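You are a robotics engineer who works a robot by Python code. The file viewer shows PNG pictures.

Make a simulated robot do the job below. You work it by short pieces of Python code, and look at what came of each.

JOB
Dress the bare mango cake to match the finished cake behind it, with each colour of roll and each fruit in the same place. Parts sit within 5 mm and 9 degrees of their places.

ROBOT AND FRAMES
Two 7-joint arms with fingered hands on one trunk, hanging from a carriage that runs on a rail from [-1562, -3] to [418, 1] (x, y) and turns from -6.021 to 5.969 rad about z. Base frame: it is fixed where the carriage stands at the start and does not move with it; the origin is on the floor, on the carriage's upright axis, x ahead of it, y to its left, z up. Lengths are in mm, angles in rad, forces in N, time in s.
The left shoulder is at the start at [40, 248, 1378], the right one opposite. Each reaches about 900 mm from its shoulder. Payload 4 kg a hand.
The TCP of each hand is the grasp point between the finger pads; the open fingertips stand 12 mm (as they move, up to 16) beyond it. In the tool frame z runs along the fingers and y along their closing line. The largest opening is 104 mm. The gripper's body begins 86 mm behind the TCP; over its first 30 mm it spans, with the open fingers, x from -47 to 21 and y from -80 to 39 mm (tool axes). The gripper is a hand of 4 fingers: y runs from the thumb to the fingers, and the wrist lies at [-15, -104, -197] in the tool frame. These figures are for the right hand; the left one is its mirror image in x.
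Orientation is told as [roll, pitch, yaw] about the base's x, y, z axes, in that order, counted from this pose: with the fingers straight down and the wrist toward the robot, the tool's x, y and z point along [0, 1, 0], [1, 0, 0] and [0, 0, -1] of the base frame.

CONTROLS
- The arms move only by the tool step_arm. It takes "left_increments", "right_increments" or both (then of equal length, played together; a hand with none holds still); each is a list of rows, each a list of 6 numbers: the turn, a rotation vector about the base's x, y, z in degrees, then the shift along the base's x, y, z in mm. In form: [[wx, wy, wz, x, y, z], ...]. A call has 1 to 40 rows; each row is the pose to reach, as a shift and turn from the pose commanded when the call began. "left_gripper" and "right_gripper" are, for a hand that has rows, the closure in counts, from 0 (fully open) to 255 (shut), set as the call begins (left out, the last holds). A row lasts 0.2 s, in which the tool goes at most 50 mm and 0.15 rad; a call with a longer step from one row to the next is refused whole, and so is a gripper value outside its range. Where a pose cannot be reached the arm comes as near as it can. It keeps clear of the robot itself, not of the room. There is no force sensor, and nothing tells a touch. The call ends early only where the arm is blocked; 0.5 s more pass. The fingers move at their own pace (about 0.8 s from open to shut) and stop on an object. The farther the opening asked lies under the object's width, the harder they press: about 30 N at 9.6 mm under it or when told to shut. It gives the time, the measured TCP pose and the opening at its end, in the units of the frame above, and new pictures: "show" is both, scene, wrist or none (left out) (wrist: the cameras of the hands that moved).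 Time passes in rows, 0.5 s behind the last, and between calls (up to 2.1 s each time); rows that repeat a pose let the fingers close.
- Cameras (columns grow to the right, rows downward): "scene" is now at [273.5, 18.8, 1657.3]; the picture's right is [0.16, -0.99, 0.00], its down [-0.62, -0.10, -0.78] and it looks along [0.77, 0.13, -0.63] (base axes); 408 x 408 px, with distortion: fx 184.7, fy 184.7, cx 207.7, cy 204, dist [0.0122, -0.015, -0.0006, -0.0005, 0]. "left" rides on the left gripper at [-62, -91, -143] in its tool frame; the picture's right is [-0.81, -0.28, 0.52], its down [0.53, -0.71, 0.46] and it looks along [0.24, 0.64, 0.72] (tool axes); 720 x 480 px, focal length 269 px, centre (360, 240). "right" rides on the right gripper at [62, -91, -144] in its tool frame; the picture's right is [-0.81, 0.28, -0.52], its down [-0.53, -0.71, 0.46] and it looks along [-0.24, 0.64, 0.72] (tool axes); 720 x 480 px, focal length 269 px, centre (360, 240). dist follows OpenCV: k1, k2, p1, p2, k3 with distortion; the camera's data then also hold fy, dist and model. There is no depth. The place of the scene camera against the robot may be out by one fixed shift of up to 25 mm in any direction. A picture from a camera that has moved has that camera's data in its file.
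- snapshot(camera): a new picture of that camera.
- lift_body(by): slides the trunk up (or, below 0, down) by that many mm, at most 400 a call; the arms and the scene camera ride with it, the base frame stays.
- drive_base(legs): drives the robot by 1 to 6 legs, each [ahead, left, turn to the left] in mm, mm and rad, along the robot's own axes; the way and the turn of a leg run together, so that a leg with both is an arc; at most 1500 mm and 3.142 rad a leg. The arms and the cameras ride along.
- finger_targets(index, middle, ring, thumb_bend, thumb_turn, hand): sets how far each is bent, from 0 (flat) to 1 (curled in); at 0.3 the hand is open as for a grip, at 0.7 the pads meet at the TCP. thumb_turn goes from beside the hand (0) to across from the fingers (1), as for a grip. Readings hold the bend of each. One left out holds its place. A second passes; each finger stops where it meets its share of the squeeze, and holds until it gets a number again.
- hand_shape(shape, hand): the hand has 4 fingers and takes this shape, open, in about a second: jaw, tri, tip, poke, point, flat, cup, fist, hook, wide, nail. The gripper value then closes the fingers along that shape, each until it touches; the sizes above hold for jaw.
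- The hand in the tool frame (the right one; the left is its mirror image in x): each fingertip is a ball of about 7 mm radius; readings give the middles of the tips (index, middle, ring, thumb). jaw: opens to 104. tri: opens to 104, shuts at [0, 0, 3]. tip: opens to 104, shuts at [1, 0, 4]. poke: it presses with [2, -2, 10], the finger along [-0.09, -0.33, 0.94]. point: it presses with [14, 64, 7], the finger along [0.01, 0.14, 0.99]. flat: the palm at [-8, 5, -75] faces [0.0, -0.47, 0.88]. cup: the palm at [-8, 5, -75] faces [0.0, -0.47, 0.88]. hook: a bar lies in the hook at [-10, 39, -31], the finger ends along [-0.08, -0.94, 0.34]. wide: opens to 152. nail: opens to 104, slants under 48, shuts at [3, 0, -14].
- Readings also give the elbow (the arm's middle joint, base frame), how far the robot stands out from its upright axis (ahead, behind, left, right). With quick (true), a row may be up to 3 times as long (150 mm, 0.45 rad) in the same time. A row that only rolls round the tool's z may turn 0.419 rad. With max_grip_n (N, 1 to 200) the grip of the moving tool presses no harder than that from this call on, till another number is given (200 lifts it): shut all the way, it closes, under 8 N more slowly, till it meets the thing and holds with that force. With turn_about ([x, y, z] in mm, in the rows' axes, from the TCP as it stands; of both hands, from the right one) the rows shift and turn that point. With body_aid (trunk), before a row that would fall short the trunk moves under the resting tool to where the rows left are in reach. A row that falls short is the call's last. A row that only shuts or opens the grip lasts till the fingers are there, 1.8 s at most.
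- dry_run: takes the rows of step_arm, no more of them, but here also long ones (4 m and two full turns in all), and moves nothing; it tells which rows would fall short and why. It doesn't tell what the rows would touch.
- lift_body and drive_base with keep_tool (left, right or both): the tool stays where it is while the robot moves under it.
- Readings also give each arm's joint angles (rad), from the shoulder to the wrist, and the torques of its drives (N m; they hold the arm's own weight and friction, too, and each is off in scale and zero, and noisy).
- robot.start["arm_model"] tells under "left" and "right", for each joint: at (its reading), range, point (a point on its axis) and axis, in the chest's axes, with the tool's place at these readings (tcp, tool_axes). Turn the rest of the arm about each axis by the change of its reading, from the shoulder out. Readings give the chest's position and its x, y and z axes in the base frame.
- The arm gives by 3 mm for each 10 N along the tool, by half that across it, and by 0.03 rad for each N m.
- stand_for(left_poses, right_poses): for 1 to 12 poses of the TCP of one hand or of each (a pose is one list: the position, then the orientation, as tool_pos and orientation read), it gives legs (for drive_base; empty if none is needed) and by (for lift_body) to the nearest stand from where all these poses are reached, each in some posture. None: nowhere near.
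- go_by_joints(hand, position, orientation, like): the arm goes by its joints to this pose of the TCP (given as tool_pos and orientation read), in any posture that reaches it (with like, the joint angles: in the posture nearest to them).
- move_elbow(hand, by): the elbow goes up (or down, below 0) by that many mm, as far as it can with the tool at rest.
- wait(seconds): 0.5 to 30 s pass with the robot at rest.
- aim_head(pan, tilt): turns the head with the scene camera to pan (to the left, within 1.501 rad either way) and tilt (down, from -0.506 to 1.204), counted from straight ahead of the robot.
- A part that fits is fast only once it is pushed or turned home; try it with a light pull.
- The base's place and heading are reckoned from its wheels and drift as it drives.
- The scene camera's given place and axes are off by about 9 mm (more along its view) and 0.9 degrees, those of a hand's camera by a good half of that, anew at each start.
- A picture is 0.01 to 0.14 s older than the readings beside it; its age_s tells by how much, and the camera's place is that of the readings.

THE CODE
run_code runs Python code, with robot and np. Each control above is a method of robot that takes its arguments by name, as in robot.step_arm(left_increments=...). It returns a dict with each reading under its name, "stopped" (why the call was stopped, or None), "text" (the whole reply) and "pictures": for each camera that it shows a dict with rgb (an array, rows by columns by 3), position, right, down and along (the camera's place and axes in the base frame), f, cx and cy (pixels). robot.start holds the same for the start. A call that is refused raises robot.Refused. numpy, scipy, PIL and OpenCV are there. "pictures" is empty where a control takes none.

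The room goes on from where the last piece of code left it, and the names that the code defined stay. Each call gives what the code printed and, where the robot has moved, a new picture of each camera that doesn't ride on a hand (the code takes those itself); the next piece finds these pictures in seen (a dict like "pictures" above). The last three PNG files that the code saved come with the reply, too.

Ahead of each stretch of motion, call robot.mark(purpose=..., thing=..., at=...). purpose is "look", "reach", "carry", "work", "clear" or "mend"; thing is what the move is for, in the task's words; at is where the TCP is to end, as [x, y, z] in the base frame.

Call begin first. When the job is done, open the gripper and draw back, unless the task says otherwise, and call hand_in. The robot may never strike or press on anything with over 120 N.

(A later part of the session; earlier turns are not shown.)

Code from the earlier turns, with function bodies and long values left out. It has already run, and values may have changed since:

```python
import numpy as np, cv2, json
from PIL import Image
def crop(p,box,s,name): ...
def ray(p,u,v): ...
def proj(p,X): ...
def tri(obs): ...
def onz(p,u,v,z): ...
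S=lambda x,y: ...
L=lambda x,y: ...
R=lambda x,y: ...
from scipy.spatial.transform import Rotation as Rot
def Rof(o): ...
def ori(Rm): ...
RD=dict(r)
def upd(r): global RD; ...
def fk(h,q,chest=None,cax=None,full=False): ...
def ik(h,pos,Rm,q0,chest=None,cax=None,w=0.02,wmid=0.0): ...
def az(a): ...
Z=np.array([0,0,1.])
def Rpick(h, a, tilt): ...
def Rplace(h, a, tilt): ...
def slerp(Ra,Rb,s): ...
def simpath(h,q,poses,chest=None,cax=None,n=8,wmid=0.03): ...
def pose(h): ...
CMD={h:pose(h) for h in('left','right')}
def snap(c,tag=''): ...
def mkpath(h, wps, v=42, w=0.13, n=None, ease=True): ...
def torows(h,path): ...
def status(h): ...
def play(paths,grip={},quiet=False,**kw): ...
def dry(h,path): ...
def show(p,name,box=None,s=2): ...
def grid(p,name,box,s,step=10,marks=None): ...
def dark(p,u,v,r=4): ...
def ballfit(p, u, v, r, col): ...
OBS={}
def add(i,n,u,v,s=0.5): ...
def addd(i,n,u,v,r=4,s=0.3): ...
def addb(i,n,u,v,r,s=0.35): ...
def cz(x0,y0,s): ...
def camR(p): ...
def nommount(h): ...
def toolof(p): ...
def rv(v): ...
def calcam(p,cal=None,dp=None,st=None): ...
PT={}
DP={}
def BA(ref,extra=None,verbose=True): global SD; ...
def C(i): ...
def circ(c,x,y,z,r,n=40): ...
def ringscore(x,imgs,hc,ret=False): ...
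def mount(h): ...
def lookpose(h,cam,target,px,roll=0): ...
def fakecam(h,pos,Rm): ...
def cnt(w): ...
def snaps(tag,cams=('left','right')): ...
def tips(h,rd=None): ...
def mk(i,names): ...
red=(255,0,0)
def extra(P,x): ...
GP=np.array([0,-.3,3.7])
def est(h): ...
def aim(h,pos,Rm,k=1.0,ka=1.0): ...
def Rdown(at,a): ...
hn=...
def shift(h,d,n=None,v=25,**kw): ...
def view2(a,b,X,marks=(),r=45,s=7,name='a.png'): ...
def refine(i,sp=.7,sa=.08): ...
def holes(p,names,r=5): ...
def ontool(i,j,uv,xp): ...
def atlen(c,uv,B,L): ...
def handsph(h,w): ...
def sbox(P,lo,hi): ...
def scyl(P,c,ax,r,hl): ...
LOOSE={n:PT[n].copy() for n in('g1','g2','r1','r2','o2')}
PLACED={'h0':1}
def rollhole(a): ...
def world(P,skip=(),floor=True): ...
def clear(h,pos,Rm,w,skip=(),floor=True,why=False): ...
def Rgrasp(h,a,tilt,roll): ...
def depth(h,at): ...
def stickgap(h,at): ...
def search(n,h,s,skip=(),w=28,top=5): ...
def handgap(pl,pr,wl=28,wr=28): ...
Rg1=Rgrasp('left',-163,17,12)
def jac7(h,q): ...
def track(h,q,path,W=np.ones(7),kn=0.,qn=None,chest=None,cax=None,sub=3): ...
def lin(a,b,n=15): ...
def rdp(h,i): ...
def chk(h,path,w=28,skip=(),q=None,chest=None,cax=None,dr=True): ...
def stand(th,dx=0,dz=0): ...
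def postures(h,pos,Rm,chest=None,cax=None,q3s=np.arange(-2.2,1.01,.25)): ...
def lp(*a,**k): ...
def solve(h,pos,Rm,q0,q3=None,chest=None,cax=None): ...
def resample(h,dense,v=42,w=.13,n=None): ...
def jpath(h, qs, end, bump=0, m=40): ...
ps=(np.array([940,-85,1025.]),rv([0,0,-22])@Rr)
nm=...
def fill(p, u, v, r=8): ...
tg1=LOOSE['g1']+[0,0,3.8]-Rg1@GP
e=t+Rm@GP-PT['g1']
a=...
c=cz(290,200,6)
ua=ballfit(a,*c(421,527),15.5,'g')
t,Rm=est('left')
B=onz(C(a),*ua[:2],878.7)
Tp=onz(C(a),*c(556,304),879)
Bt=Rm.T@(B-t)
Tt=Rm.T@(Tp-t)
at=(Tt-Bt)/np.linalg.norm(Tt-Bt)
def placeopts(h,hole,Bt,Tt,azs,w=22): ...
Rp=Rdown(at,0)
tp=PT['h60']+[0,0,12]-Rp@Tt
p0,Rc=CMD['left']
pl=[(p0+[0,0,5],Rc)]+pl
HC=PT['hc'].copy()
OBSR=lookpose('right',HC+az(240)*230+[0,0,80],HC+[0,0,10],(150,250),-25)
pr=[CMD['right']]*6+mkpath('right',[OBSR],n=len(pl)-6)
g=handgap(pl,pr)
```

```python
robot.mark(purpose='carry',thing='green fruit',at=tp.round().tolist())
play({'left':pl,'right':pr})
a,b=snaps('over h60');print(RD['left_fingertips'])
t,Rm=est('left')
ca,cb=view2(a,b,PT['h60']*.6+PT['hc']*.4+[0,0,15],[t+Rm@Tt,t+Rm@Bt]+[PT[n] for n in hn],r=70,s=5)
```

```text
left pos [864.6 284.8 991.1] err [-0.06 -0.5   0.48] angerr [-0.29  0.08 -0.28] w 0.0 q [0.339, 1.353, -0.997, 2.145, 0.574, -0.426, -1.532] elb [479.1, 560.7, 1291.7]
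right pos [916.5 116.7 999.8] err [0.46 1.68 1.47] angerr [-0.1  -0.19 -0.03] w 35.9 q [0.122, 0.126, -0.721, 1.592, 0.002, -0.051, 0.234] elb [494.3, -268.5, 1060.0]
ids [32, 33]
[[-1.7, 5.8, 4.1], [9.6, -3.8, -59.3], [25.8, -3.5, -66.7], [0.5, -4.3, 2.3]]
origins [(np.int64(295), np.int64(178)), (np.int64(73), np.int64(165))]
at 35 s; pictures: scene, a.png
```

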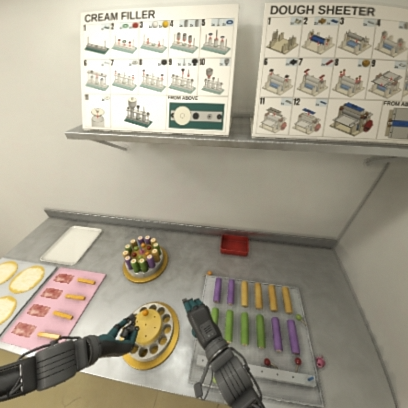

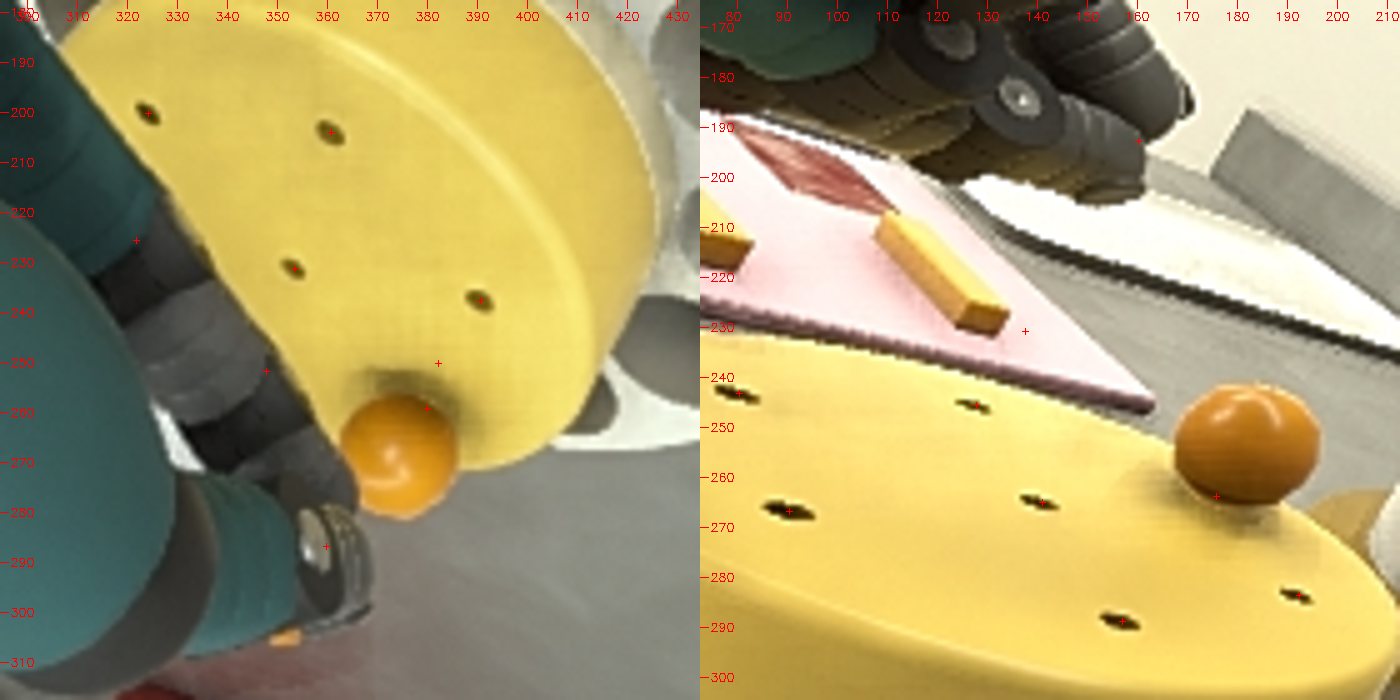

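```python
s,=snaps('lost g1',['scene']);show(s,'a.png',(60,240,360,408),4.5);show(a,'b.png');show(b,'c.png')
```

```text
ids [34]
at 35 s; pictures: a.png, b.png, c.png
```

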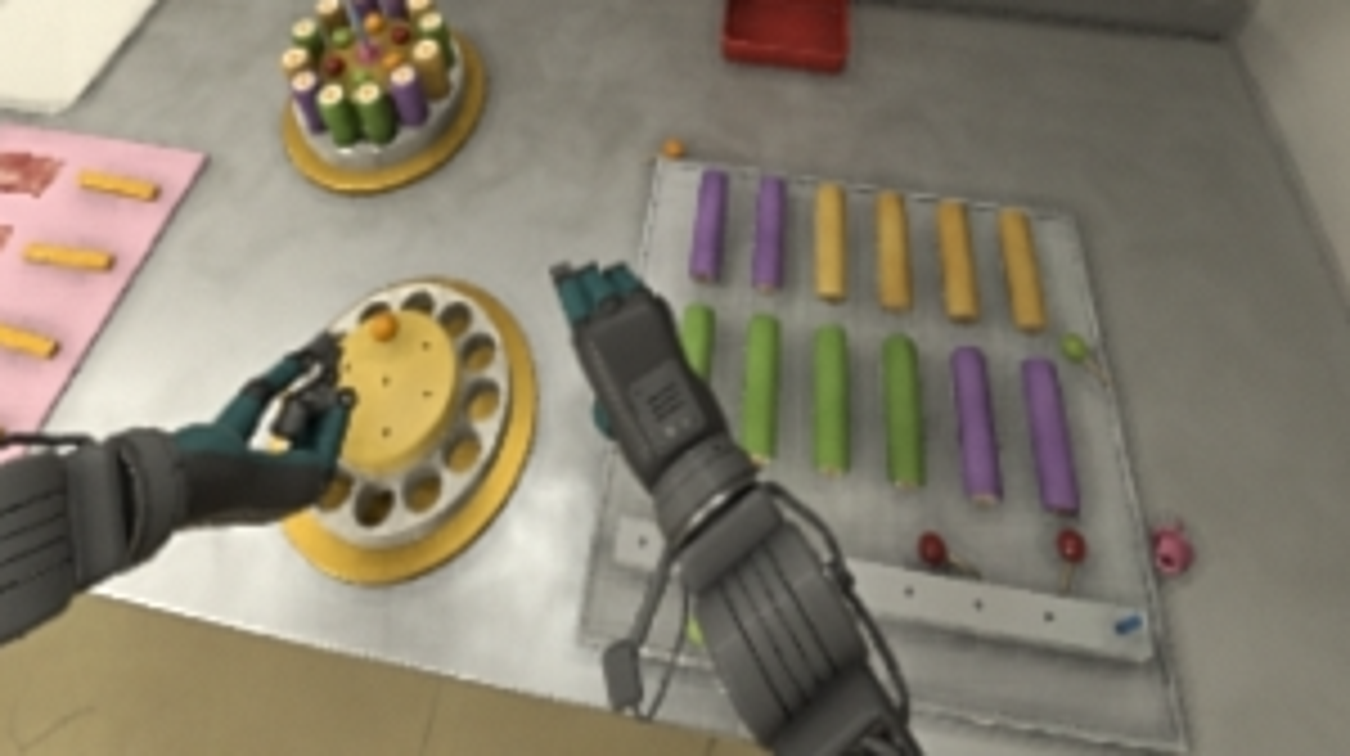

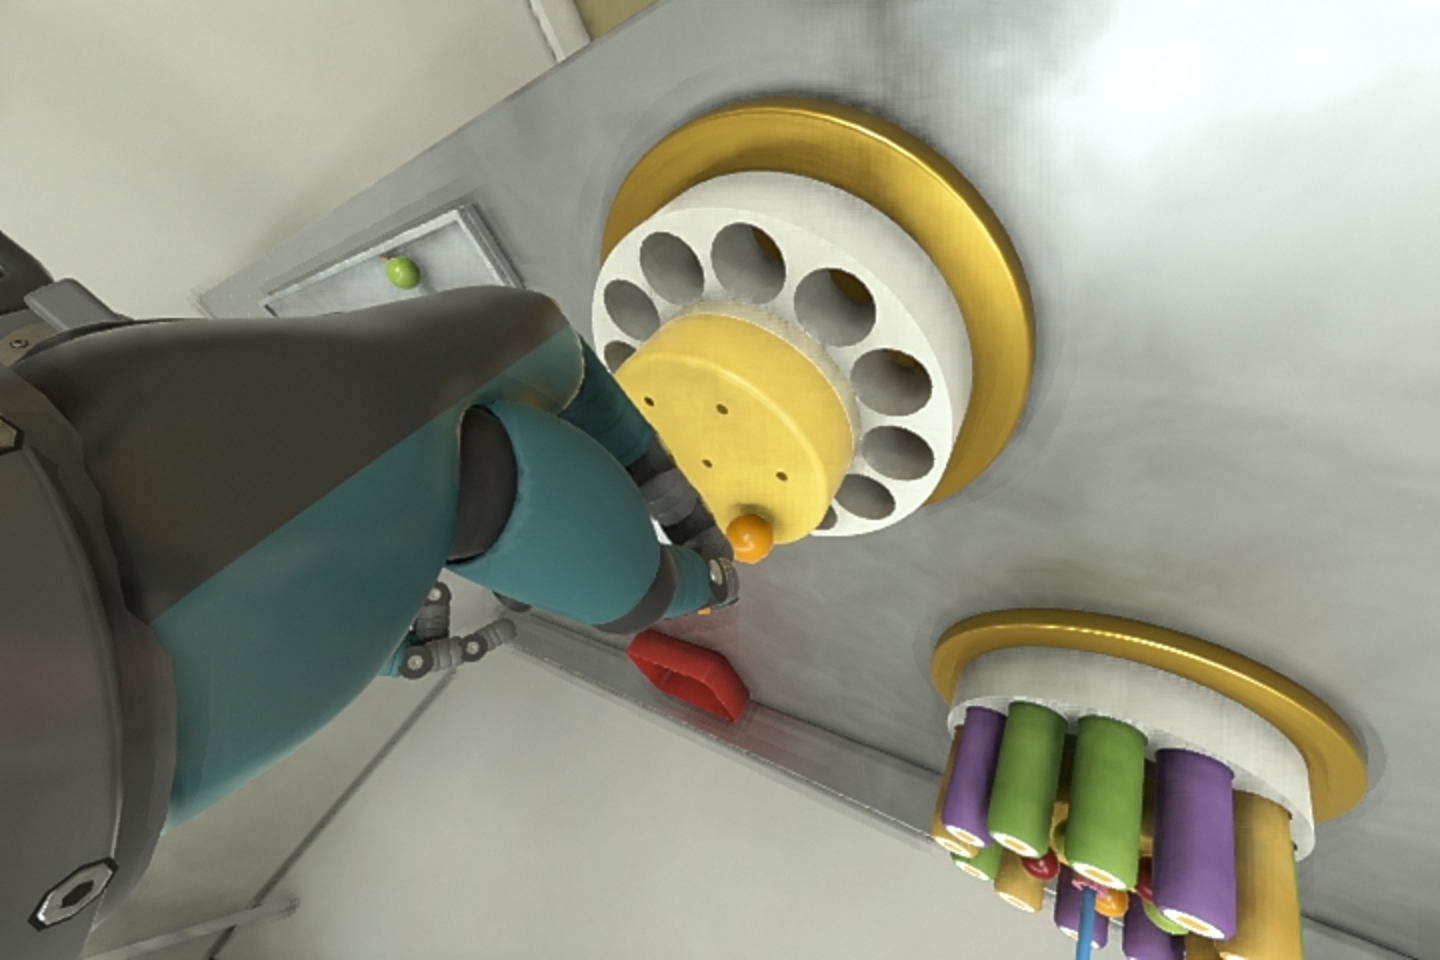

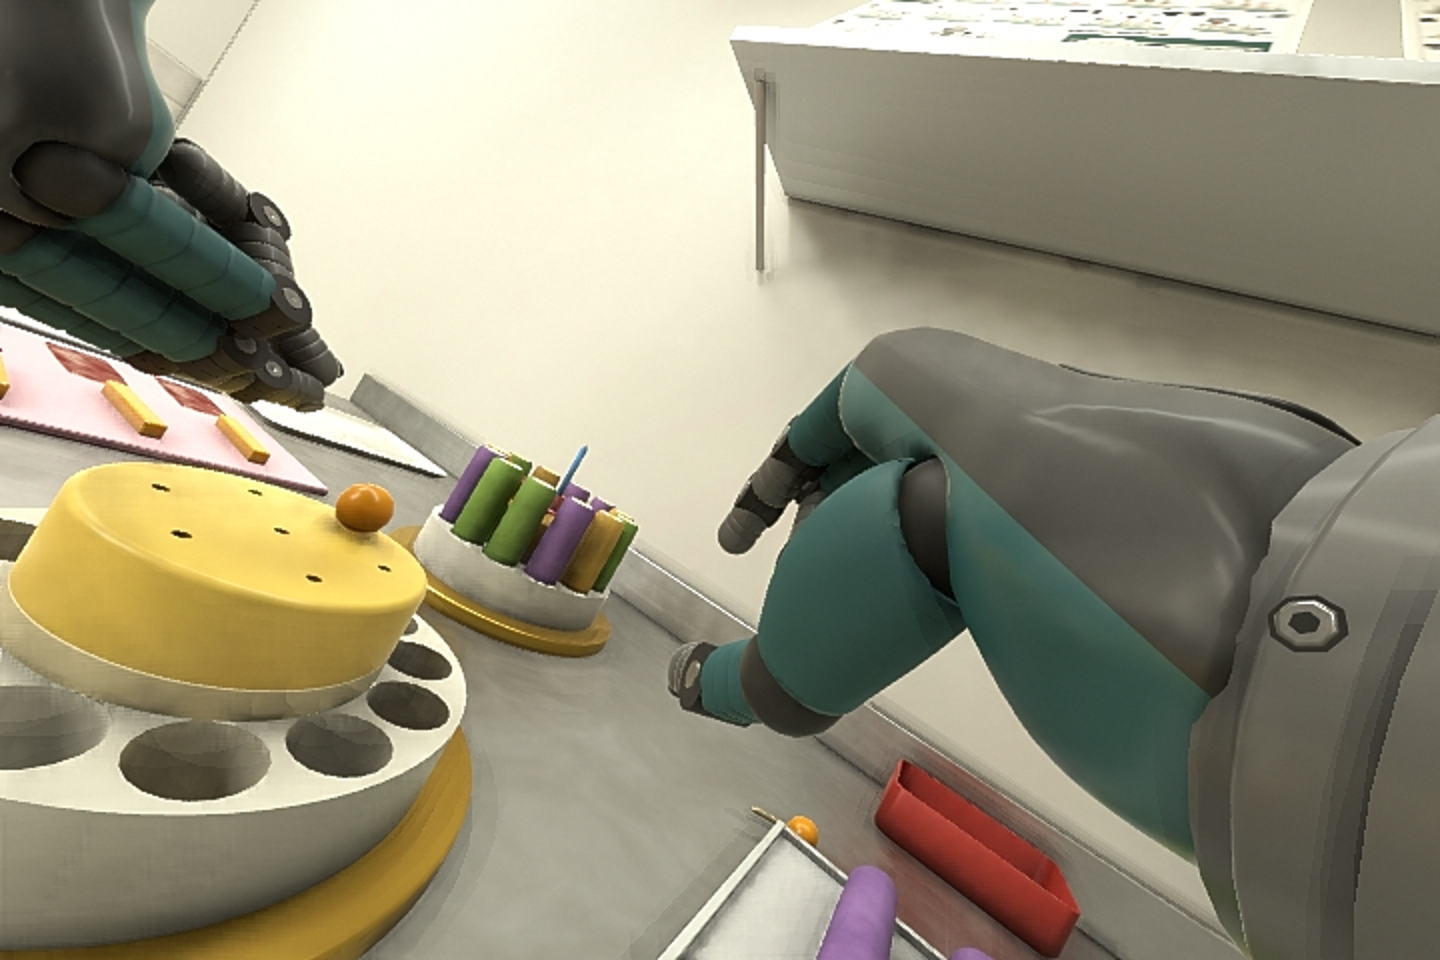

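```python
holes(a,['hc','h60','h120','h180'],6);holes(b,['hc','h60','h120','h180','h240','h300'],7);refine(a);refine(b)
ua=ballfit(a,201,136,8.5,'g');B=onz(C(a),*ua[:2],878.6);print(ua,B,9.7/np.sin(ua[2]),np.linalg.norm(B-C(a)['position']))
grid(a,'a.png',(170,110,240,160),14,10,[proj(C(a),PT['g1']),proj(C(a),PT['g1t'])])
```

```text
skip h180
skip h60
refine 32 3 [-0.06  0.14 -0.12  0.    0.    0.  ] rms 0.16
refine 33 5 [ 0.01 -0.36  0.25  0.01 -0.02 -0.02] rms 0.58
(np.float64(201.22855412463508), np.float64(136.1638936236821), np.float64(0.021951831864346506)) [776.67  -0.35 878.6 ] 441.91205307166615 432.1899273625586
at 35 s; pictures: a.png
```

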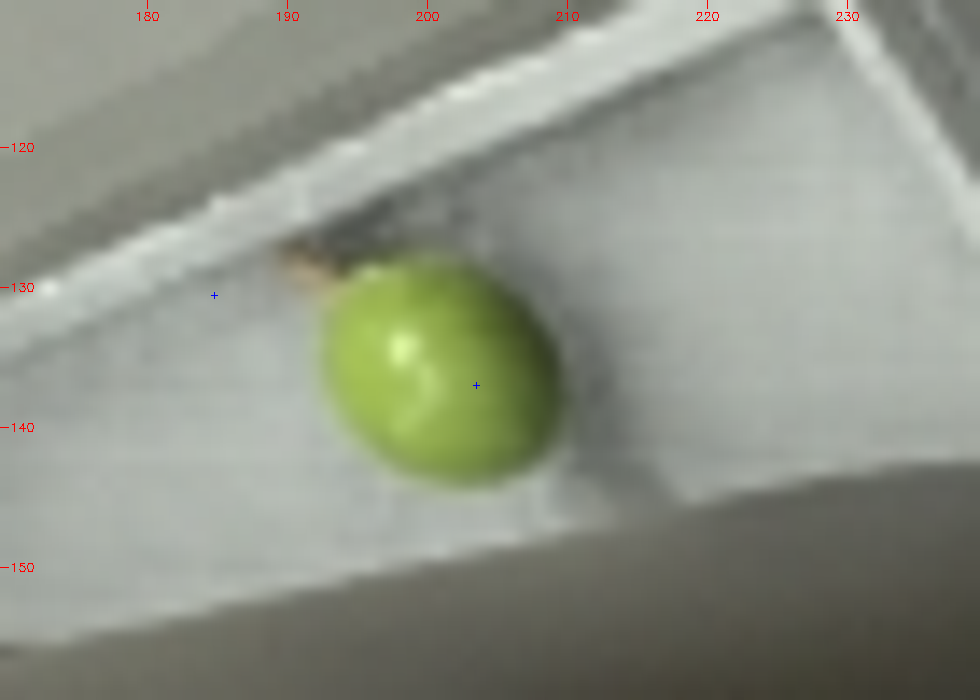

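```python
print(atlen(C(a),(189.3,127.3),B,36.3),onz(C(a),189.3,127.3,870))
LOOSE['g1']=B.copy();Sg1=onz(C(a),189.3,127.3,870)-B
def floorcl(h,pos,Rm,w):
    S=handsph(h,w);P=pos+S[:,:3]@Rm.T;D=world(P);return min((D[k]-S[:,3]).min() for k in('table','tray','rim'))
def search(n,h,s,skip=(),w=26,top=6,das=range(-55,56,5),rolls=(-12,-8,-4,0,4,8,12),tilts=range(0,41,5),B=None):
    s=np.array(s,float)/np.linalg.norm(s);a0=np.degrees(np.arctan2(s[1],s[0]));out=[];B=LOOSE[n] if B is None else B
    for da in das:
        for tilt in tilts:
            for roll in rolls:
                Rm=Rgrasp(h,a0+da,tilt,roll);at=Rm.T@s;d=depth(h,at)
                if d<9 or stickgap(h,at)<.5: continue
                for dz in np.arange(0,3.1,.5):
                    p=B+[0,0,dz]-Rm@GP
                    if floorcl(h,p,Rm,18)>-.2 and floorcl(h,p,Rm,w)>-.8: break
                else: continue
                S=handsph(h,w);D=world(p+S[:,:3]@Rm.T,skip+(n,),False);D.pop('rim');m={k:(v-S[:,3]).min() for k,v in D.items()};k=min(m,key=m.get)
                out.append((round(float(m[k]),1),k,round(float(d),1),round(a0+da),tilt,roll,float(dz),at.round(2).tolist()))
    out.sort(key=lambda o:-(min(o[0],3.)-.8*max(o[6]-.5,0)+min(o[2],20)*.2))
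    for o in out[:top]: print(n,h,o)
search('g1','left',Sg1,das=range(-55,0,5))
```

```text
[array([760.99,  26.85, 896.81]), array([763.03, -32.71, 869.39])] [762.98 -31.37 870.  ]
g1 left (3.6, 'rack', 16.9, -164, 15, 8, 0.5, [-0.51, 0.7, 0.5])
g1 left (3.7, 'rack', 16.7, -159, 5, 8, 0.5, [-0.65, 0.64, 0.4])
g1 left (4.9, 'rack', 16.2, -164, 10, 8, 0.5, [-0.55, 0.7, 0.45])
g1 left (4.8, 'rack', 15.8, -159, 0, 8, 0.5, [-0.69, 0.64, 0.34])
g1 left (2.6, 'rack', 17.6, -159, 10, 8, 0.5, [-0.62, 0.64, 0.45])
g1 left (3.6, 'rack', 15.5, -169, 15, 8, 0.5, [-0.45, 0.75, 0.49])
at 35 s; pictures: none, as the robot has not moved
```

```python
Rg1=Rgrasp('left',-163,13,7);tg1=LOOSE['g1']+[0,0,.3]-Rg1@GP
p0,Rc=CMD['left']
pl=mkpath('left',[([850,200,1030],slerp(Rc,Rg1,.3)),([795,50,965],slerp(Rc,Rg1,.85)),(tg1+[0,2,45],Rg1),(tg1+[0,0,22],Rg1)]);chk('left',pl,27,('g1',))
ASIDE=(np.array([940,-85,1025.]),ps[1]);pr=mkpath('right',[ASIDE]);chk('right',pr,36);g=handgap(pl,pr);print(g)
robot.mark(purpose='mend',thing='green fruit that slipped from the pinch',at=tg1.round().tolist())
if g[0]>40:
    play({'left':pl,'right':pr},grip={'left':cnt(26)})
    a,=snaps('pre g1 again',['left']);print(RD['left_fingertips'])
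    grid(a,'a.png',(290,200,450,370),6,10,[proj(C(a),x) for x in(B,B+Sg1,PT['k1'],PT['k3'],PT['k4'],PT['k5'])]+[(*x,red) for x in proj(C(a),tips('left'))])
```

```text
left rows 17 min clear (10.8, 'rack', [-0.0, 20.0, 4.0, 7.0]) at 16 forearm 105 ikerr 0.0 end q [ 0.38  0.53 -0.93  1.73  1.19 -0.95 -0.54] elb [ 556.  394. 1114.] min elb y 394.0
    left hand would fall short: row 14, 15, 16, 17 (row 14: the arm would meet the other arm; short by 23.0 mm and 0.122 rad; the last pose is in reach with the trunk moved by 50.0 mm; with body_aid the robot looks for a place from which the rows are in reach)
right rows 7 min clear (83.5, 'n1', [0.0, -37.0, -18.0, 12.0]) at 1 forearm 96 ikerr 0.0 end q [-0.13  0.19 -0.34  1.95 -0.07 -0.33  0.24] elb [ 417. -298. 1056.] min elb y -298.0
    every row is in reach
(54, 14)
left pos [779.    0.1 906.2] err [1.58 0.07 1.69] angerr [ 0.11 -0.14 -0.09] w 27.4 q [0.387, 0.532, -0.93, 1.728, 1.19, -0.953, -0.538] elb [556.4, 397.2, 1117.4]
right pos [ 939.9  -83.3 1026.5] err [-0.1  1.7  1.5] angerr [-0.17  0.08 -0.07] w 35.9 q [-0.131, 0.183, -0.342, 1.951, -0.073, -0.346, 0.232] elb [415.2, -297.2, 1054.6]
ids [35]
[[-0.2, 20.2, 4.2], [8.9, -3.9, -47.1], [25.4, -6.8, -54.8], [-0.6, -21.4, 3.3]]
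at 39 s; pictures: scene, a.png
```

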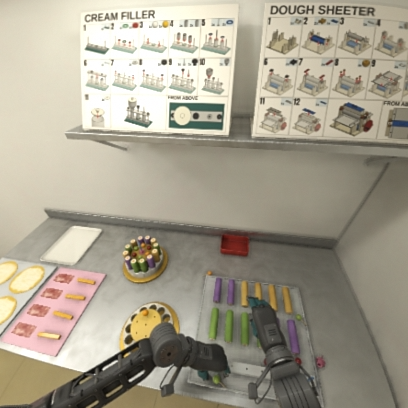

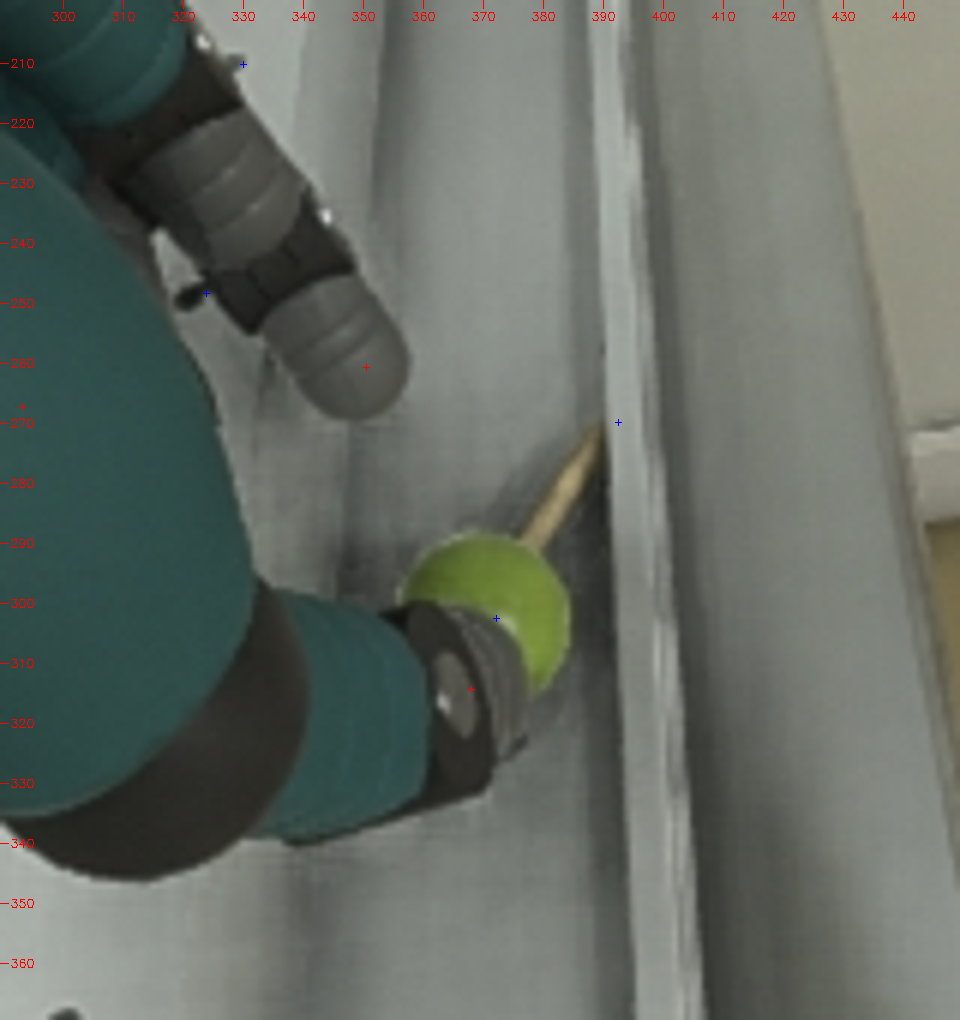

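```python
c=cz(290,200,6);ua=ballfit(a,*c(484,618),14.3,'g');B=onz(C(a),*ua[:2],878.6);print(ua,B,9.7/np.sin(ua[2]),np.linalg.norm(B-C(a)['position']))
tg1=B+[0,0,0]-Rg1@GP
play({'left':mkpath('left',[aim('left',tg1,Rg1)],v=15)})
play({'left':[CMD['left']]},grip={'left':255},max_grip_n=6);print(RD['left_fingertips'])
a,=snaps('grip g1',['left'])
t,Rm=est('left');print('grasp pt - ball',t+Rm@GP-B)
im1=grid(a,None,(310,230,420,340),6,10,[proj(C(a),B)]+[(*x,red) for x in proj(C(a),tips('left'))]);ag=a
p0,Rc=CMD['left']
play({'left':[(p0+[0,0,5],Rc),(p0+[-1,0,14],Rc),(p0+[-2,1,26],Rc)]});print(RD['left_fingertips'])
a,=snaps('lift g1',['left'])
im2=grid(a,None,(310,230,420,340),6,10);Image.fromarray(np.hstack([im1,im2])).save('a.png')
```

```text
(np.float64(369.88801894442605), np.float64(303.2732318549556), np.float64(0.04986601539074167)) [778.39  -0.08 878.6 ] 194.60189721085874 194.27513308017984
left pos [779.2   0.2 882.1] err [ 2.35 -0.08  2.34] angerr [ 0.39 -0.25 -0.11] w 27.9 q [0.372, 0.513, -0.941, 1.669, 1.196, -0.918, -0.592] elb [553.7, 387.6, 1107.9]
left pos [779.2   0.3 881.7] err [2.35 0.02 1.94] angerr [ 0.39 -0.25 -0.11] w 18.3 q [0.372, 0.513, -0.941, 1.669, 1.194, -0.918, -0.592] elb [553.7, 387.6, 1107.9]
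[[-0.1, 13.4, 4.0], [8.3, -4.4, -52.1], [24.6, -7.8, -59.8], [-1.2, -16.9, 2.6]]
ids [36]
grasp pt - ball [-0.02  0.01 -0.64]
left pos [776.9   0.6 907. ] err [ 2.05 -0.68  1.24] angerr [ 0.39 -0.25 -0.11] w 18.4 q [0.382, 0.541, -0.929, 1.744, 1.183, -0.953, -0.531] elb [551.9, 395.8, 1113.6]
[[-1.0, 15.5, 3.9], [7.9, -3.2, -55.2], [25.1, -5.9, -61.5], [-0.2, -17.1, 3.5]]
ids [37]
at 43 s; pictures: scene, a.png
```

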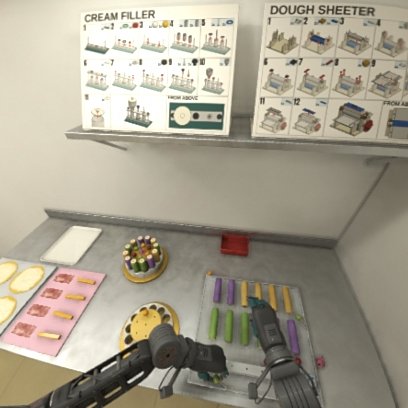

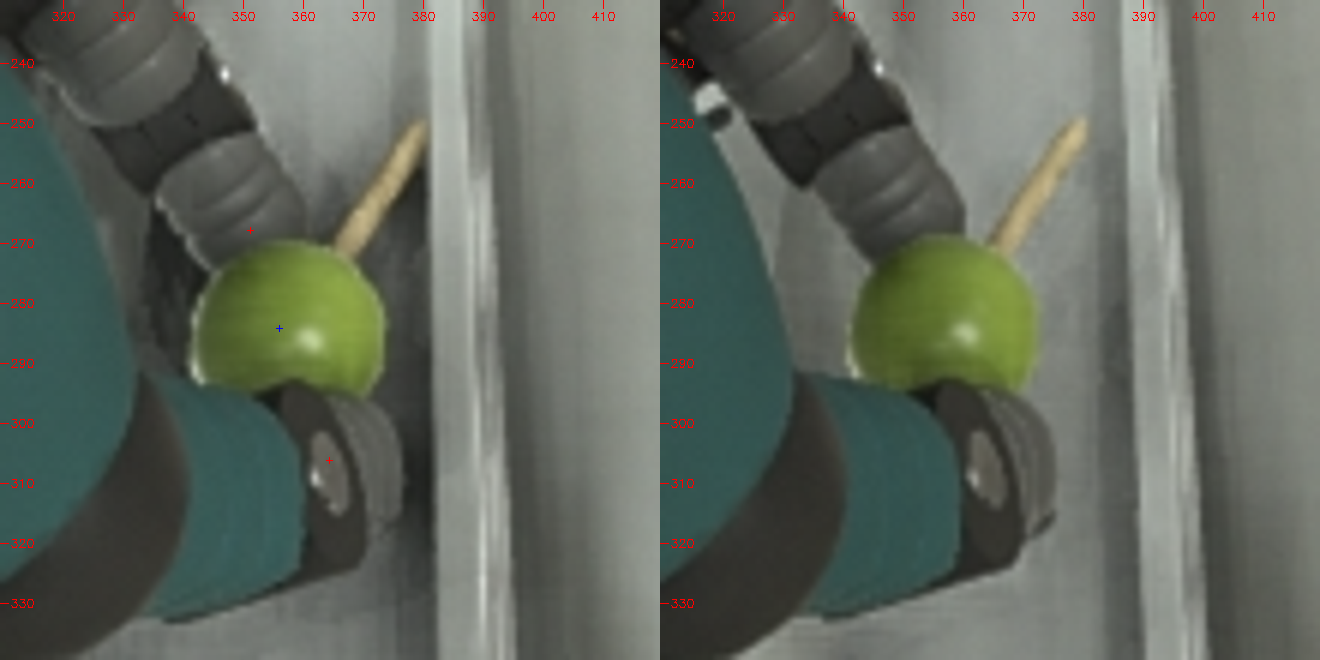

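```python
c=cz(310,230,6);ua=ballfit(ag,*c(289,335),16,'g');t,Rm=C(ag)['tool']
B=onz(C(ag),*ua[:2],878.6);Tp=onz(C(ag),*c(427,117),870);print(np.linalg.norm(Tp-B));Bt=Rm.T@(B-t);Tt=Rm.T@(Tp-t);at=(Tt-Bt)/np.linalg.norm(Tt-Bt);print(Bt,Tt,at)
LOOSE.pop('g1')
placeopts('left','h60',Bt,Tt,[-20,0,20])
Rp=Rdown(at,0);tp=PT['h60']+[0,0,11]-Rp@Tt
p0,Rc=CMD['left']
pl=mkpath('left',[(p0+[10,35,65],slerp(Rc,Rp,.12)),([850,200,1030],slerp(Rc,Rp,.7)),(tp+[-3,-8,15],slerp(Rc,Rp,.97)),(tp,Rp)])
o=chk('left',pl,18)
pr=[CMD['right']]*5+mkpath('right',[OBSR],n=len(pl)-5);g=handgap(pl,pr);print(g)
robot.mark(purpose='carry',thing='green fruit',at=tp.round().tolist())
if g[0]>40:
    play({'left':pl,'right':pr})
    a,b=snaps('over h60');print(RD['left_fingertips'])
    t,Rm=est('left')
    ca,cb=view2(a,b,PT['h60']*.6+PT['hc']*.4+[0,0,18],[t+Rm@Tt,t+Rm@Bt]+[PT[n] for n in hn],r=60,s=6)
```

```text
36.834703809057295
[-1.1  -1.53  3.14] [-19.93  25.51  19.6 ] [-0.51  0.73  0.45]
-20 depth 11.0 (1.0, 'cake', [-1.0, 27.0, -10.0, 8.0]) cam az 117 h 137 [([0.0, 1.2, -0.5, 2.0, 1.3, -0.8, -2.6], 0.36), ([0.6, 1.4, -1.2, 2.0, 1.4, -0.6, -2.6], 0.43)]
0 depth 11.0 (1.0, 'cake', [-1.0, 27.0, -10.0, 8.0]) cam az 137 h 137 [([0.0, 1.1, -0.5, 2.1, 0.8, -0.8, -2.0], 0.39), ([0.6, 1.3, -1.2, 2.1, 0.8, -0.6, -1.7], 0.39)]
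20 depth 11.0 (1.0, 'cake', [-1.0, 27.0, -10.0, 8.0]) cam az 157 h 137 [([-0.0, 1.0, -0.5, 2.2, 0.5, -1.0, -1.5], 0.35), ([0.6, 1.2, -1.2, 2.2, 0.4, -0.9, -1.1], 0.35)]
left rows 16 min clear (22.8, 'rack', [-0.0, 16.0, 4.0, 7.0]) at 0 forearm 121 ikerr 0.0 end q [ 0.43  1.3  -1.    2.13  0.83 -0.64 -1.77] elb [ 491.  556. 1285.] min elb y 405.0
    every row is in reach
(52, 1)
left pos [870.9 283.5 992.4] err [ 1.75 -0.16  1.32] angerr [-0.08 -0.1  -0.13] w 18.4 q [0.433, 1.304, -0.991, 2.131, 0.841, -0.641, -1.785] elb [494.7, 554.9, 1284.2]
right pos [916.5 115.7 998.8] err [0.46 0.68 0.47] angerr [0.19 0.02 0.02] w 35.9 q [0.12, 0.126, -0.719, 1.587, 0.021, -0.045, 0.218] elb [492.9, -266.1, 1058.2]
ids [38, 39]
[[-1.0, 15.5, 3.9], [8.1, -3.1, -53.3], [25.0, -6.5, -61.6], [-0.2, -17.1, 3.5]]
origins [(np.int64(300), np.int64(189)), (np.int64(85), np.int64(170))]
at 46 s; pictures: scene, a.png
```

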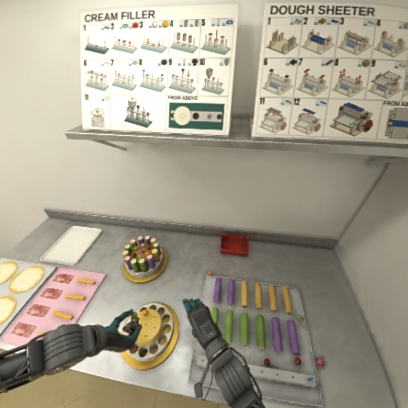

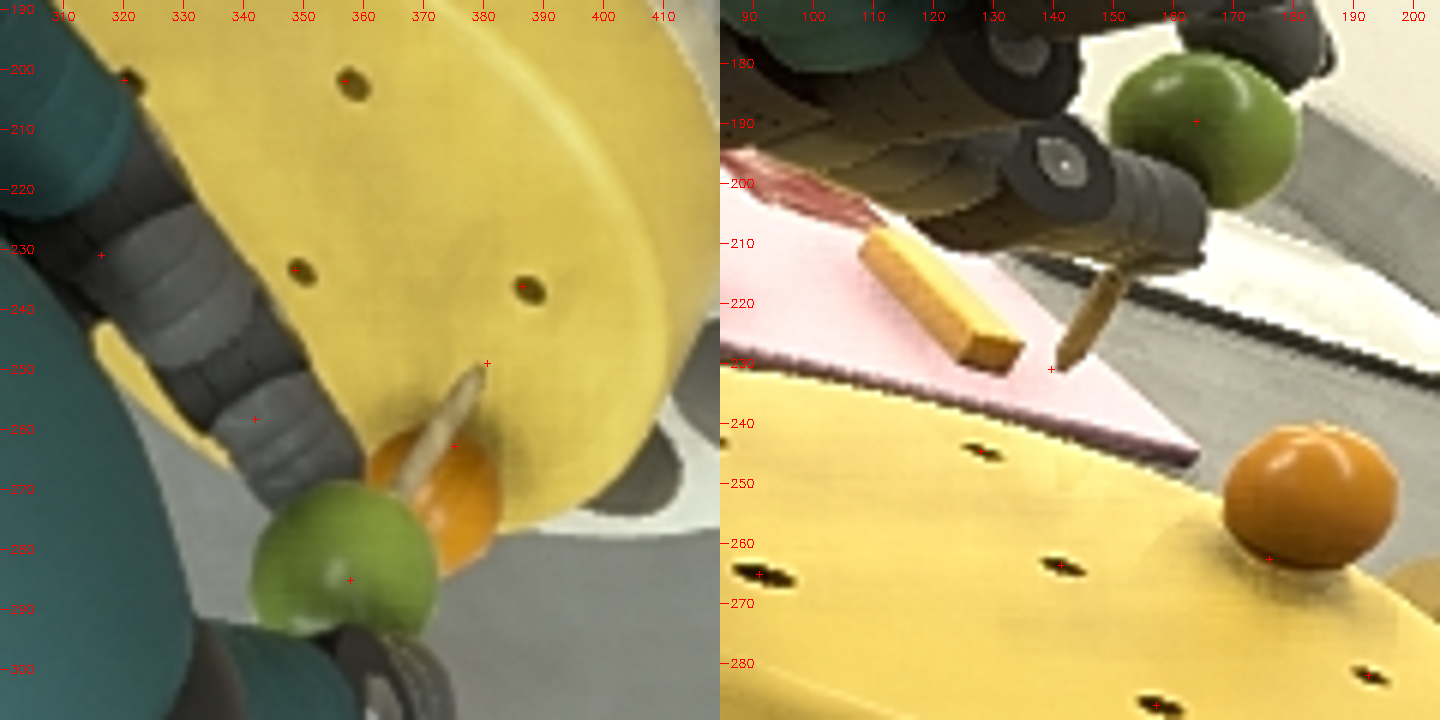

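```python
holes(a,['hc','h60','h120'],6);holes(b,['hc','h60','h120','h180','h240','h300'],7);refine(a);refine(b)
def measure(h,a,b,ta,tb,ba,bb,hole):
    X,e=tri([(C(a),*ta),(C(b),*tb)]);Bw,e2=tri([(C(a),*ba),(C(b),*bb)])
    t,Rm=est(h);s=(X-Bw);L_=np.linalg.norm(s);s/=L_
    print('tip-hole',X-PT[hole],e,'ball-hole',Bw-PT[hole],e2,'len %.1f'%L_,'lean %.1f'%np.degrees(np.arccos(-s[2])))
    return Rm.T@(Bw-t),Rm.T@(X-t)
def upright(h,Bt,Tt,target,k=1.):
    t,Rm=est(h);s=Rm@(Tt-Bt);s/=np.linalg.norm(s);ax=np.cross(s,-Z);dR=Rot.from_rotvec(k*ax/np.linalg.norm(ax)*np.arcsin(np.linalg.norm(ax))).as_matrix()
    Rn=dR@Rm;return aim(h,target-Rn@Tt,Rn)
ua=ballfit(a,*ca(345,575),15.8,'g');ub=ballfit(b,*cb(1204,130),14.5,'g');print(ua,ub)
Bt,Tt=measure('left',a,b,ca(481,365),cb(1059,373),ua[:2],ub[:2],'h60');print(Bt,Tt)
play({'left':mkpath('left',[upright('left',Bt,Tt,PT['h60']+[0,0,3.5])],n=2)})
a,b=snaps('at h60');holes(a,['hc','h120'],6);holes(b,['hc','h120','h180','h240','h300'],7);refine(a);refine(b)
t,Rm=est('left');print(t+Rm@Tt-PT['h60'])
ca,cb=view2(a,b,PT['h60']+[0,0,10],[t+Rm@Tt,t+Rm@Bt]+[PT[n] for n in hn],r=40,s=8)
```

```text
skip hc
skip h60
refine 38 2 [-0.64 -0.8   0.14 -0.01  0.01  0.  ] rms 0.15
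refine 39 5 [-0.23  0.16  0.02  0.   -0.01 -0.01] rms 0.32
(np.float64(357.0850577961146), np.float64(284.6540931824176), np.float64(0.05592813086925953)) (np.float64(165.65292887423095), np.float64(191.14057372120666), np.float64(0.0379811199035164))
tip-hole [ 1.94 -1.84 12.92] [0.1, 0.1] ball-hole [ 2.08 -2.19 49.14] [0.3, 0.3] len 36.2 lean 0.6
[-0.11 -0.57  3.88] [-18.99  25.86  19.92]
left pos [869.1 285.3 984.8] err [ 2.04 -0.56  3.15] angerr [ 0.01  0.04 -0.01] w 18.4 q [0.417, 1.3, -1.0, 2.112, 0.833, -0.607, -1.789] elb [488.5, 554.6, 1281.6]
ids [40, 41]
skip hc
refine 40 1 [-0.34  0.2  -0.36  0.    0.   -0.  ] rms 0.16
refine 41 5 [-0.36  0.12  0.08  0.   -0.01 -0.01] rms 0.44
[0.33 0.39 3.82]
origins [(np.int64(335), np.int64(214)), (np.int64(95), np.int64(193))]
at 47 s; pictures: scene, a.png
```

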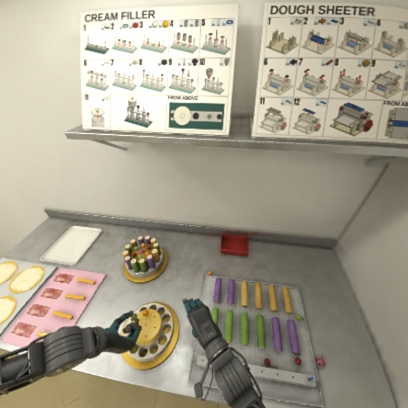

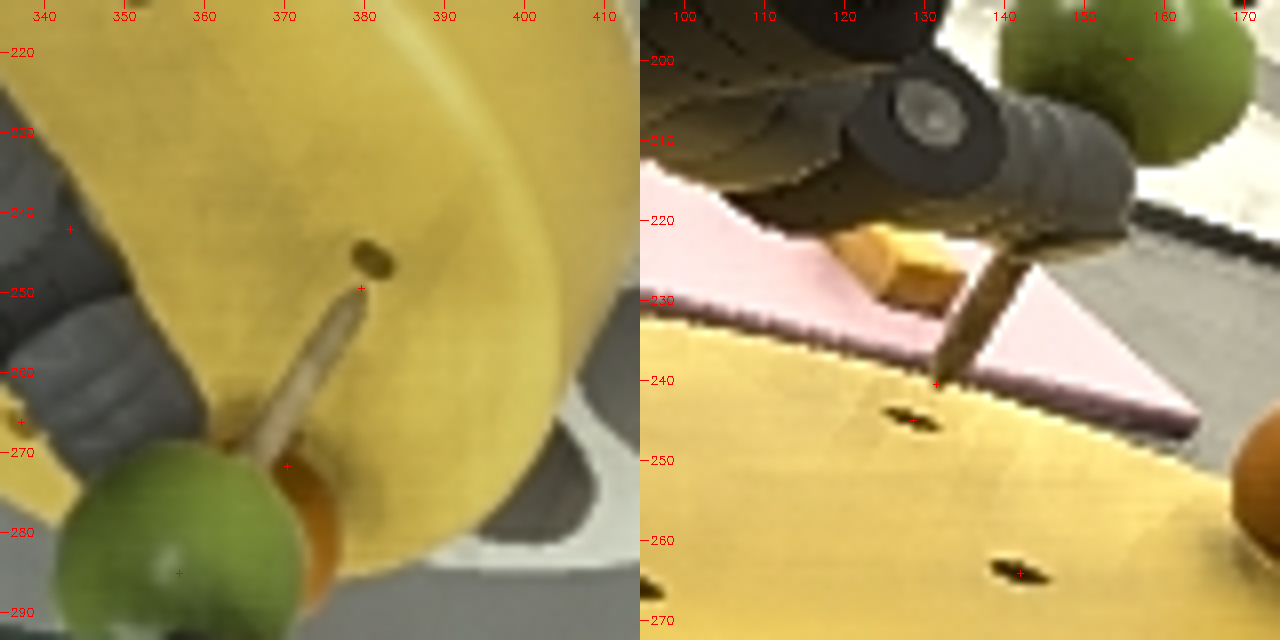

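```python
robot.mark(purpose='work',thing='green fruit into its hole',at=(t+[0,0,-16]).round().tolist())
p0,Rc=CMD['left']
play({'left':[(p0+[-.3,-.3,-3],Rc),(p0+[-.3,-.3,-8],Rc),(p0+[-.3,-.3,-15.5],Rc)]})
a,b=snaps('in h60');t,Rm=est('left');print(t+Rm@Tt-PT['h60'],'index side',Rm[:,1],RD['left_width'])
ca,cb=view2(a,b,PT['h60']+[0,0,10],[t+Rm@Tt,t+Rm@Bt]+[PT[n] for n in hn],r=40,s=8)
```

```text
left pos [867.1 285.1 967.7] err [ 0.34 -0.46  1.55] angerr [-0.08  0.01 -0.27] w 18.5 q [0.398, 1.278, -1.011, 2.082, 0.799, -0.586, -1.784] elb [490.0, 551.6, 1276.0]
ids [42, 43]
[ -0.99   0.35 -12.28] index side [-0.37 -0.58 -0.73] 18.5
origins [(np.int64(326), np.int64(231)), (np.int64(95), np.int64(193))]
at 48 s; pictures: scene, a.png
```

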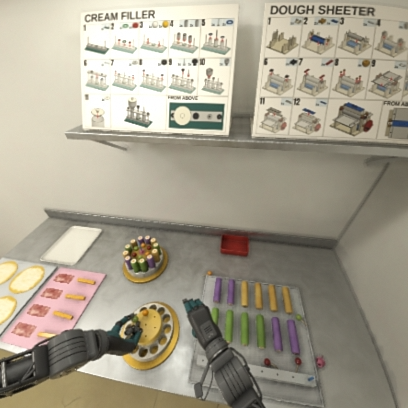

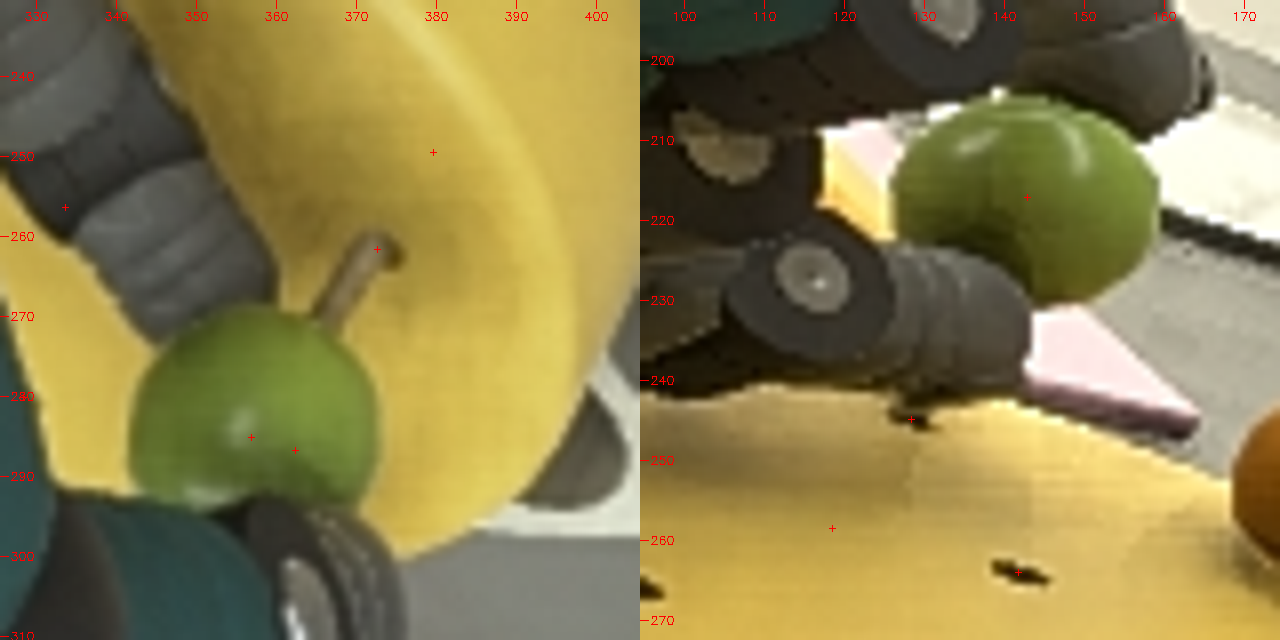

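```python
robot.mark(purpose='clear',thing='green fruit',at=[832,283,1010])
play({'left':[CMD['left']]},grip={'left':cnt(25)},quiet=True);print(RD['left_width'])
p0,Rc=CMD['left']
play({'left':[(p0+[-5,-2,1],Rc),(p0+[-14,-3,4],Rc),(p0+[-26,-3,16],Rc),(p0+[-35,-2,40],Rc)]})
a,b=snaps('after h60')
holes(b,['hc','h120','h180','h240','h300'],7);refine(b)
ca,cb=view2(a,b,PT['h60']+[0,0,10],[PT['h60']+[0,0,9.8]],r=40,s=8)
PLACED['h60']=1
```

```text
26.7
left pos [ 832.5  283.6 1008.4] err [0.74 0.04 2.25] angerr [-0.01  0.01 -0.23] w 27.3 q [0.367, 1.422, -0.977, 2.262, 0.763, -0.597, -1.667] elb [472.3, 566.3, 1317.6]
ids [44, 45]
refine 45 5 [-0.32  0.17  0.16 -0.   -0.01 -0.01] rms 0.32
origins [(np.int64(363), np.int64(229)), (np.int64(95), np.int64(193))]
at 51 s; pictures: scene, a.png
```

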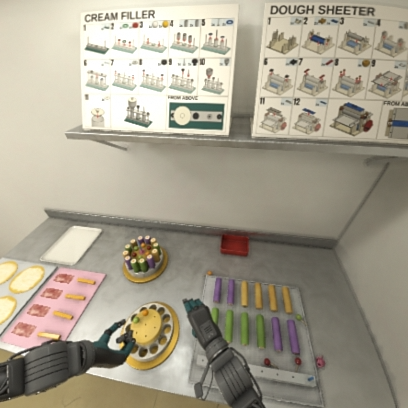

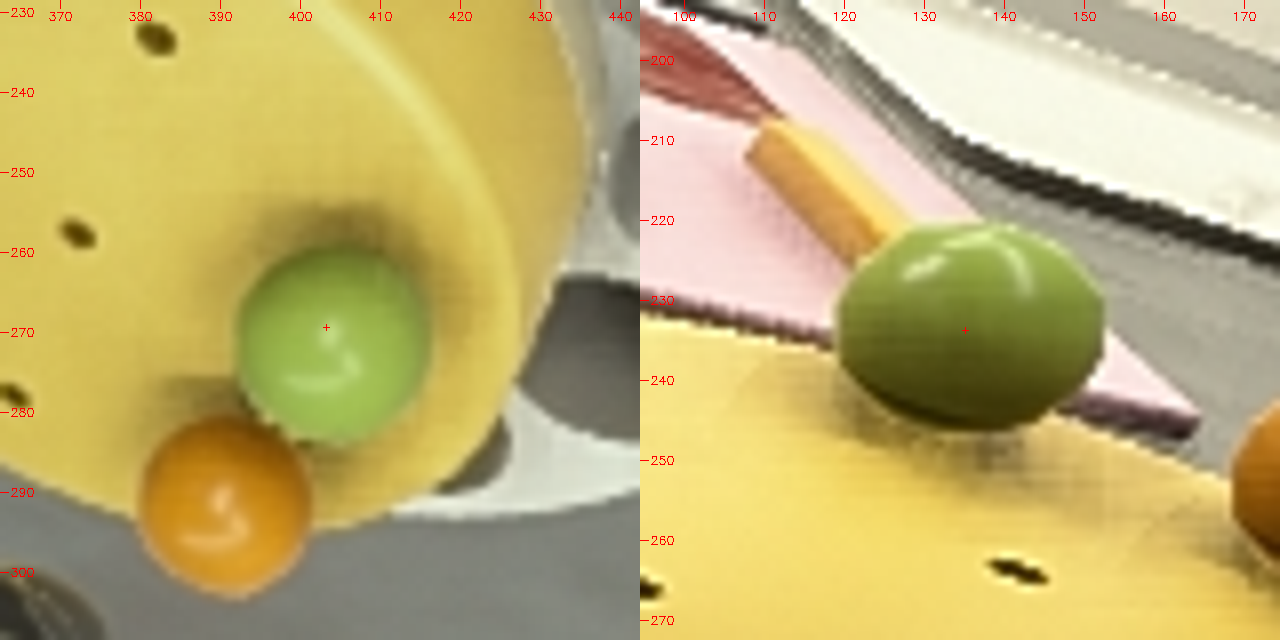

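```python
LOOSE['r1']=np.array([842.4,-157.7,878.6]);LOOSE['r2']=PT['r2'].copy()
search('r1','right',(-10.4,-34.7,0),das=range(-60,-20,5),top=4,rolls=(-8,0,4,8,12))
search('r1','right',(-10.2,-33.7,-8.5),das=range(-60,-20,5),top=3,rolls=(-8,0,4,8,12))
search('r1','left',(-10.4,-34.7,0),das=range(-60,-20,5),top=3,rolls=(-8,0,4,8,12))
search('o2','right',PT['o2t']-PT['o2'],das=range(-40,50,10),top=5,rolls=(0,8,12,16,20,24),tilts=(10,20,30),w=25)
search('g2','right',PT['g2t']-PT['g2'],das=range(-40,50,10),top=5,rolls=(-8,0,8),tilts=(0,5,10,20),w=26)
```

```text
r1 right (3.0, 'n4', 9.5, -162, 20, 12, 0.5, [0.48, -0.8, 0.36])
r1 right (1.5, 'n4', 12.4, -157, 25, 12, 0.5, [0.52, -0.75, 0.42])
r1 right (1.1, 'rack', 11.3, -157, 20, 12, 0.5, [0.55, -0.75, 0.37])
r1 right (1.3, 'rack', 9.9, -157, 20, 8, 0.0, [0.57, -0.76, 0.32])
r1 right (3.0, 'n4', 16.3, -162, 20, 12, 0.5, [0.39, -0.73, 0.56])
r1 right (4.7, 'n4', 14.0, -167, 15, 12, 0.5, [0.36, -0.77, 0.52])
r1 right (3.6, 'rack', 13.2, -167, 10, 12, 0.5, [0.41, -0.77, 0.48])
r1 left (3.3, 'rack', 9.2, -162, 20, 8, 0.0, [-0.5, 0.81, 0.3])
r1 left (2.9, 'n4', 12.9, -162, 25, 12, 1.5, [-0.45, 0.8, 0.4])
r1 left (3.0, 'rack', 11.7, -162, 20, 12, 1.5, [-0.48, 0.8, 0.36])
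o2 right (16.6, 'f1', 12.5, 158, 30, 16, 2.5, [0.75, 0.62, 0.24])
g2 right (4.9, 'f6', 20.2, -105, 20, -8, 0.5, [0.78, 0.49, 0.38])
g2 right (4.1, 'n6', 21.7, -115, 10, -8, 1.0, [0.91, 0.34, 0.23])
g2 right (3.1, 'n6', 16.5, -95, 20, -8, 0.5, [0.68, 0.63, 0.37])
g2 right (2.3, 'n6', 24.2, -115, 20, -8, 0.5, [0.86, 0.34, 0.39])
g2 right (4.7, 'n6', 18.4, -115, 5, -8, 1.0, [0.93, 0.34, 0.15])
at 51 s; pictures: none, as the robot has not moved
```

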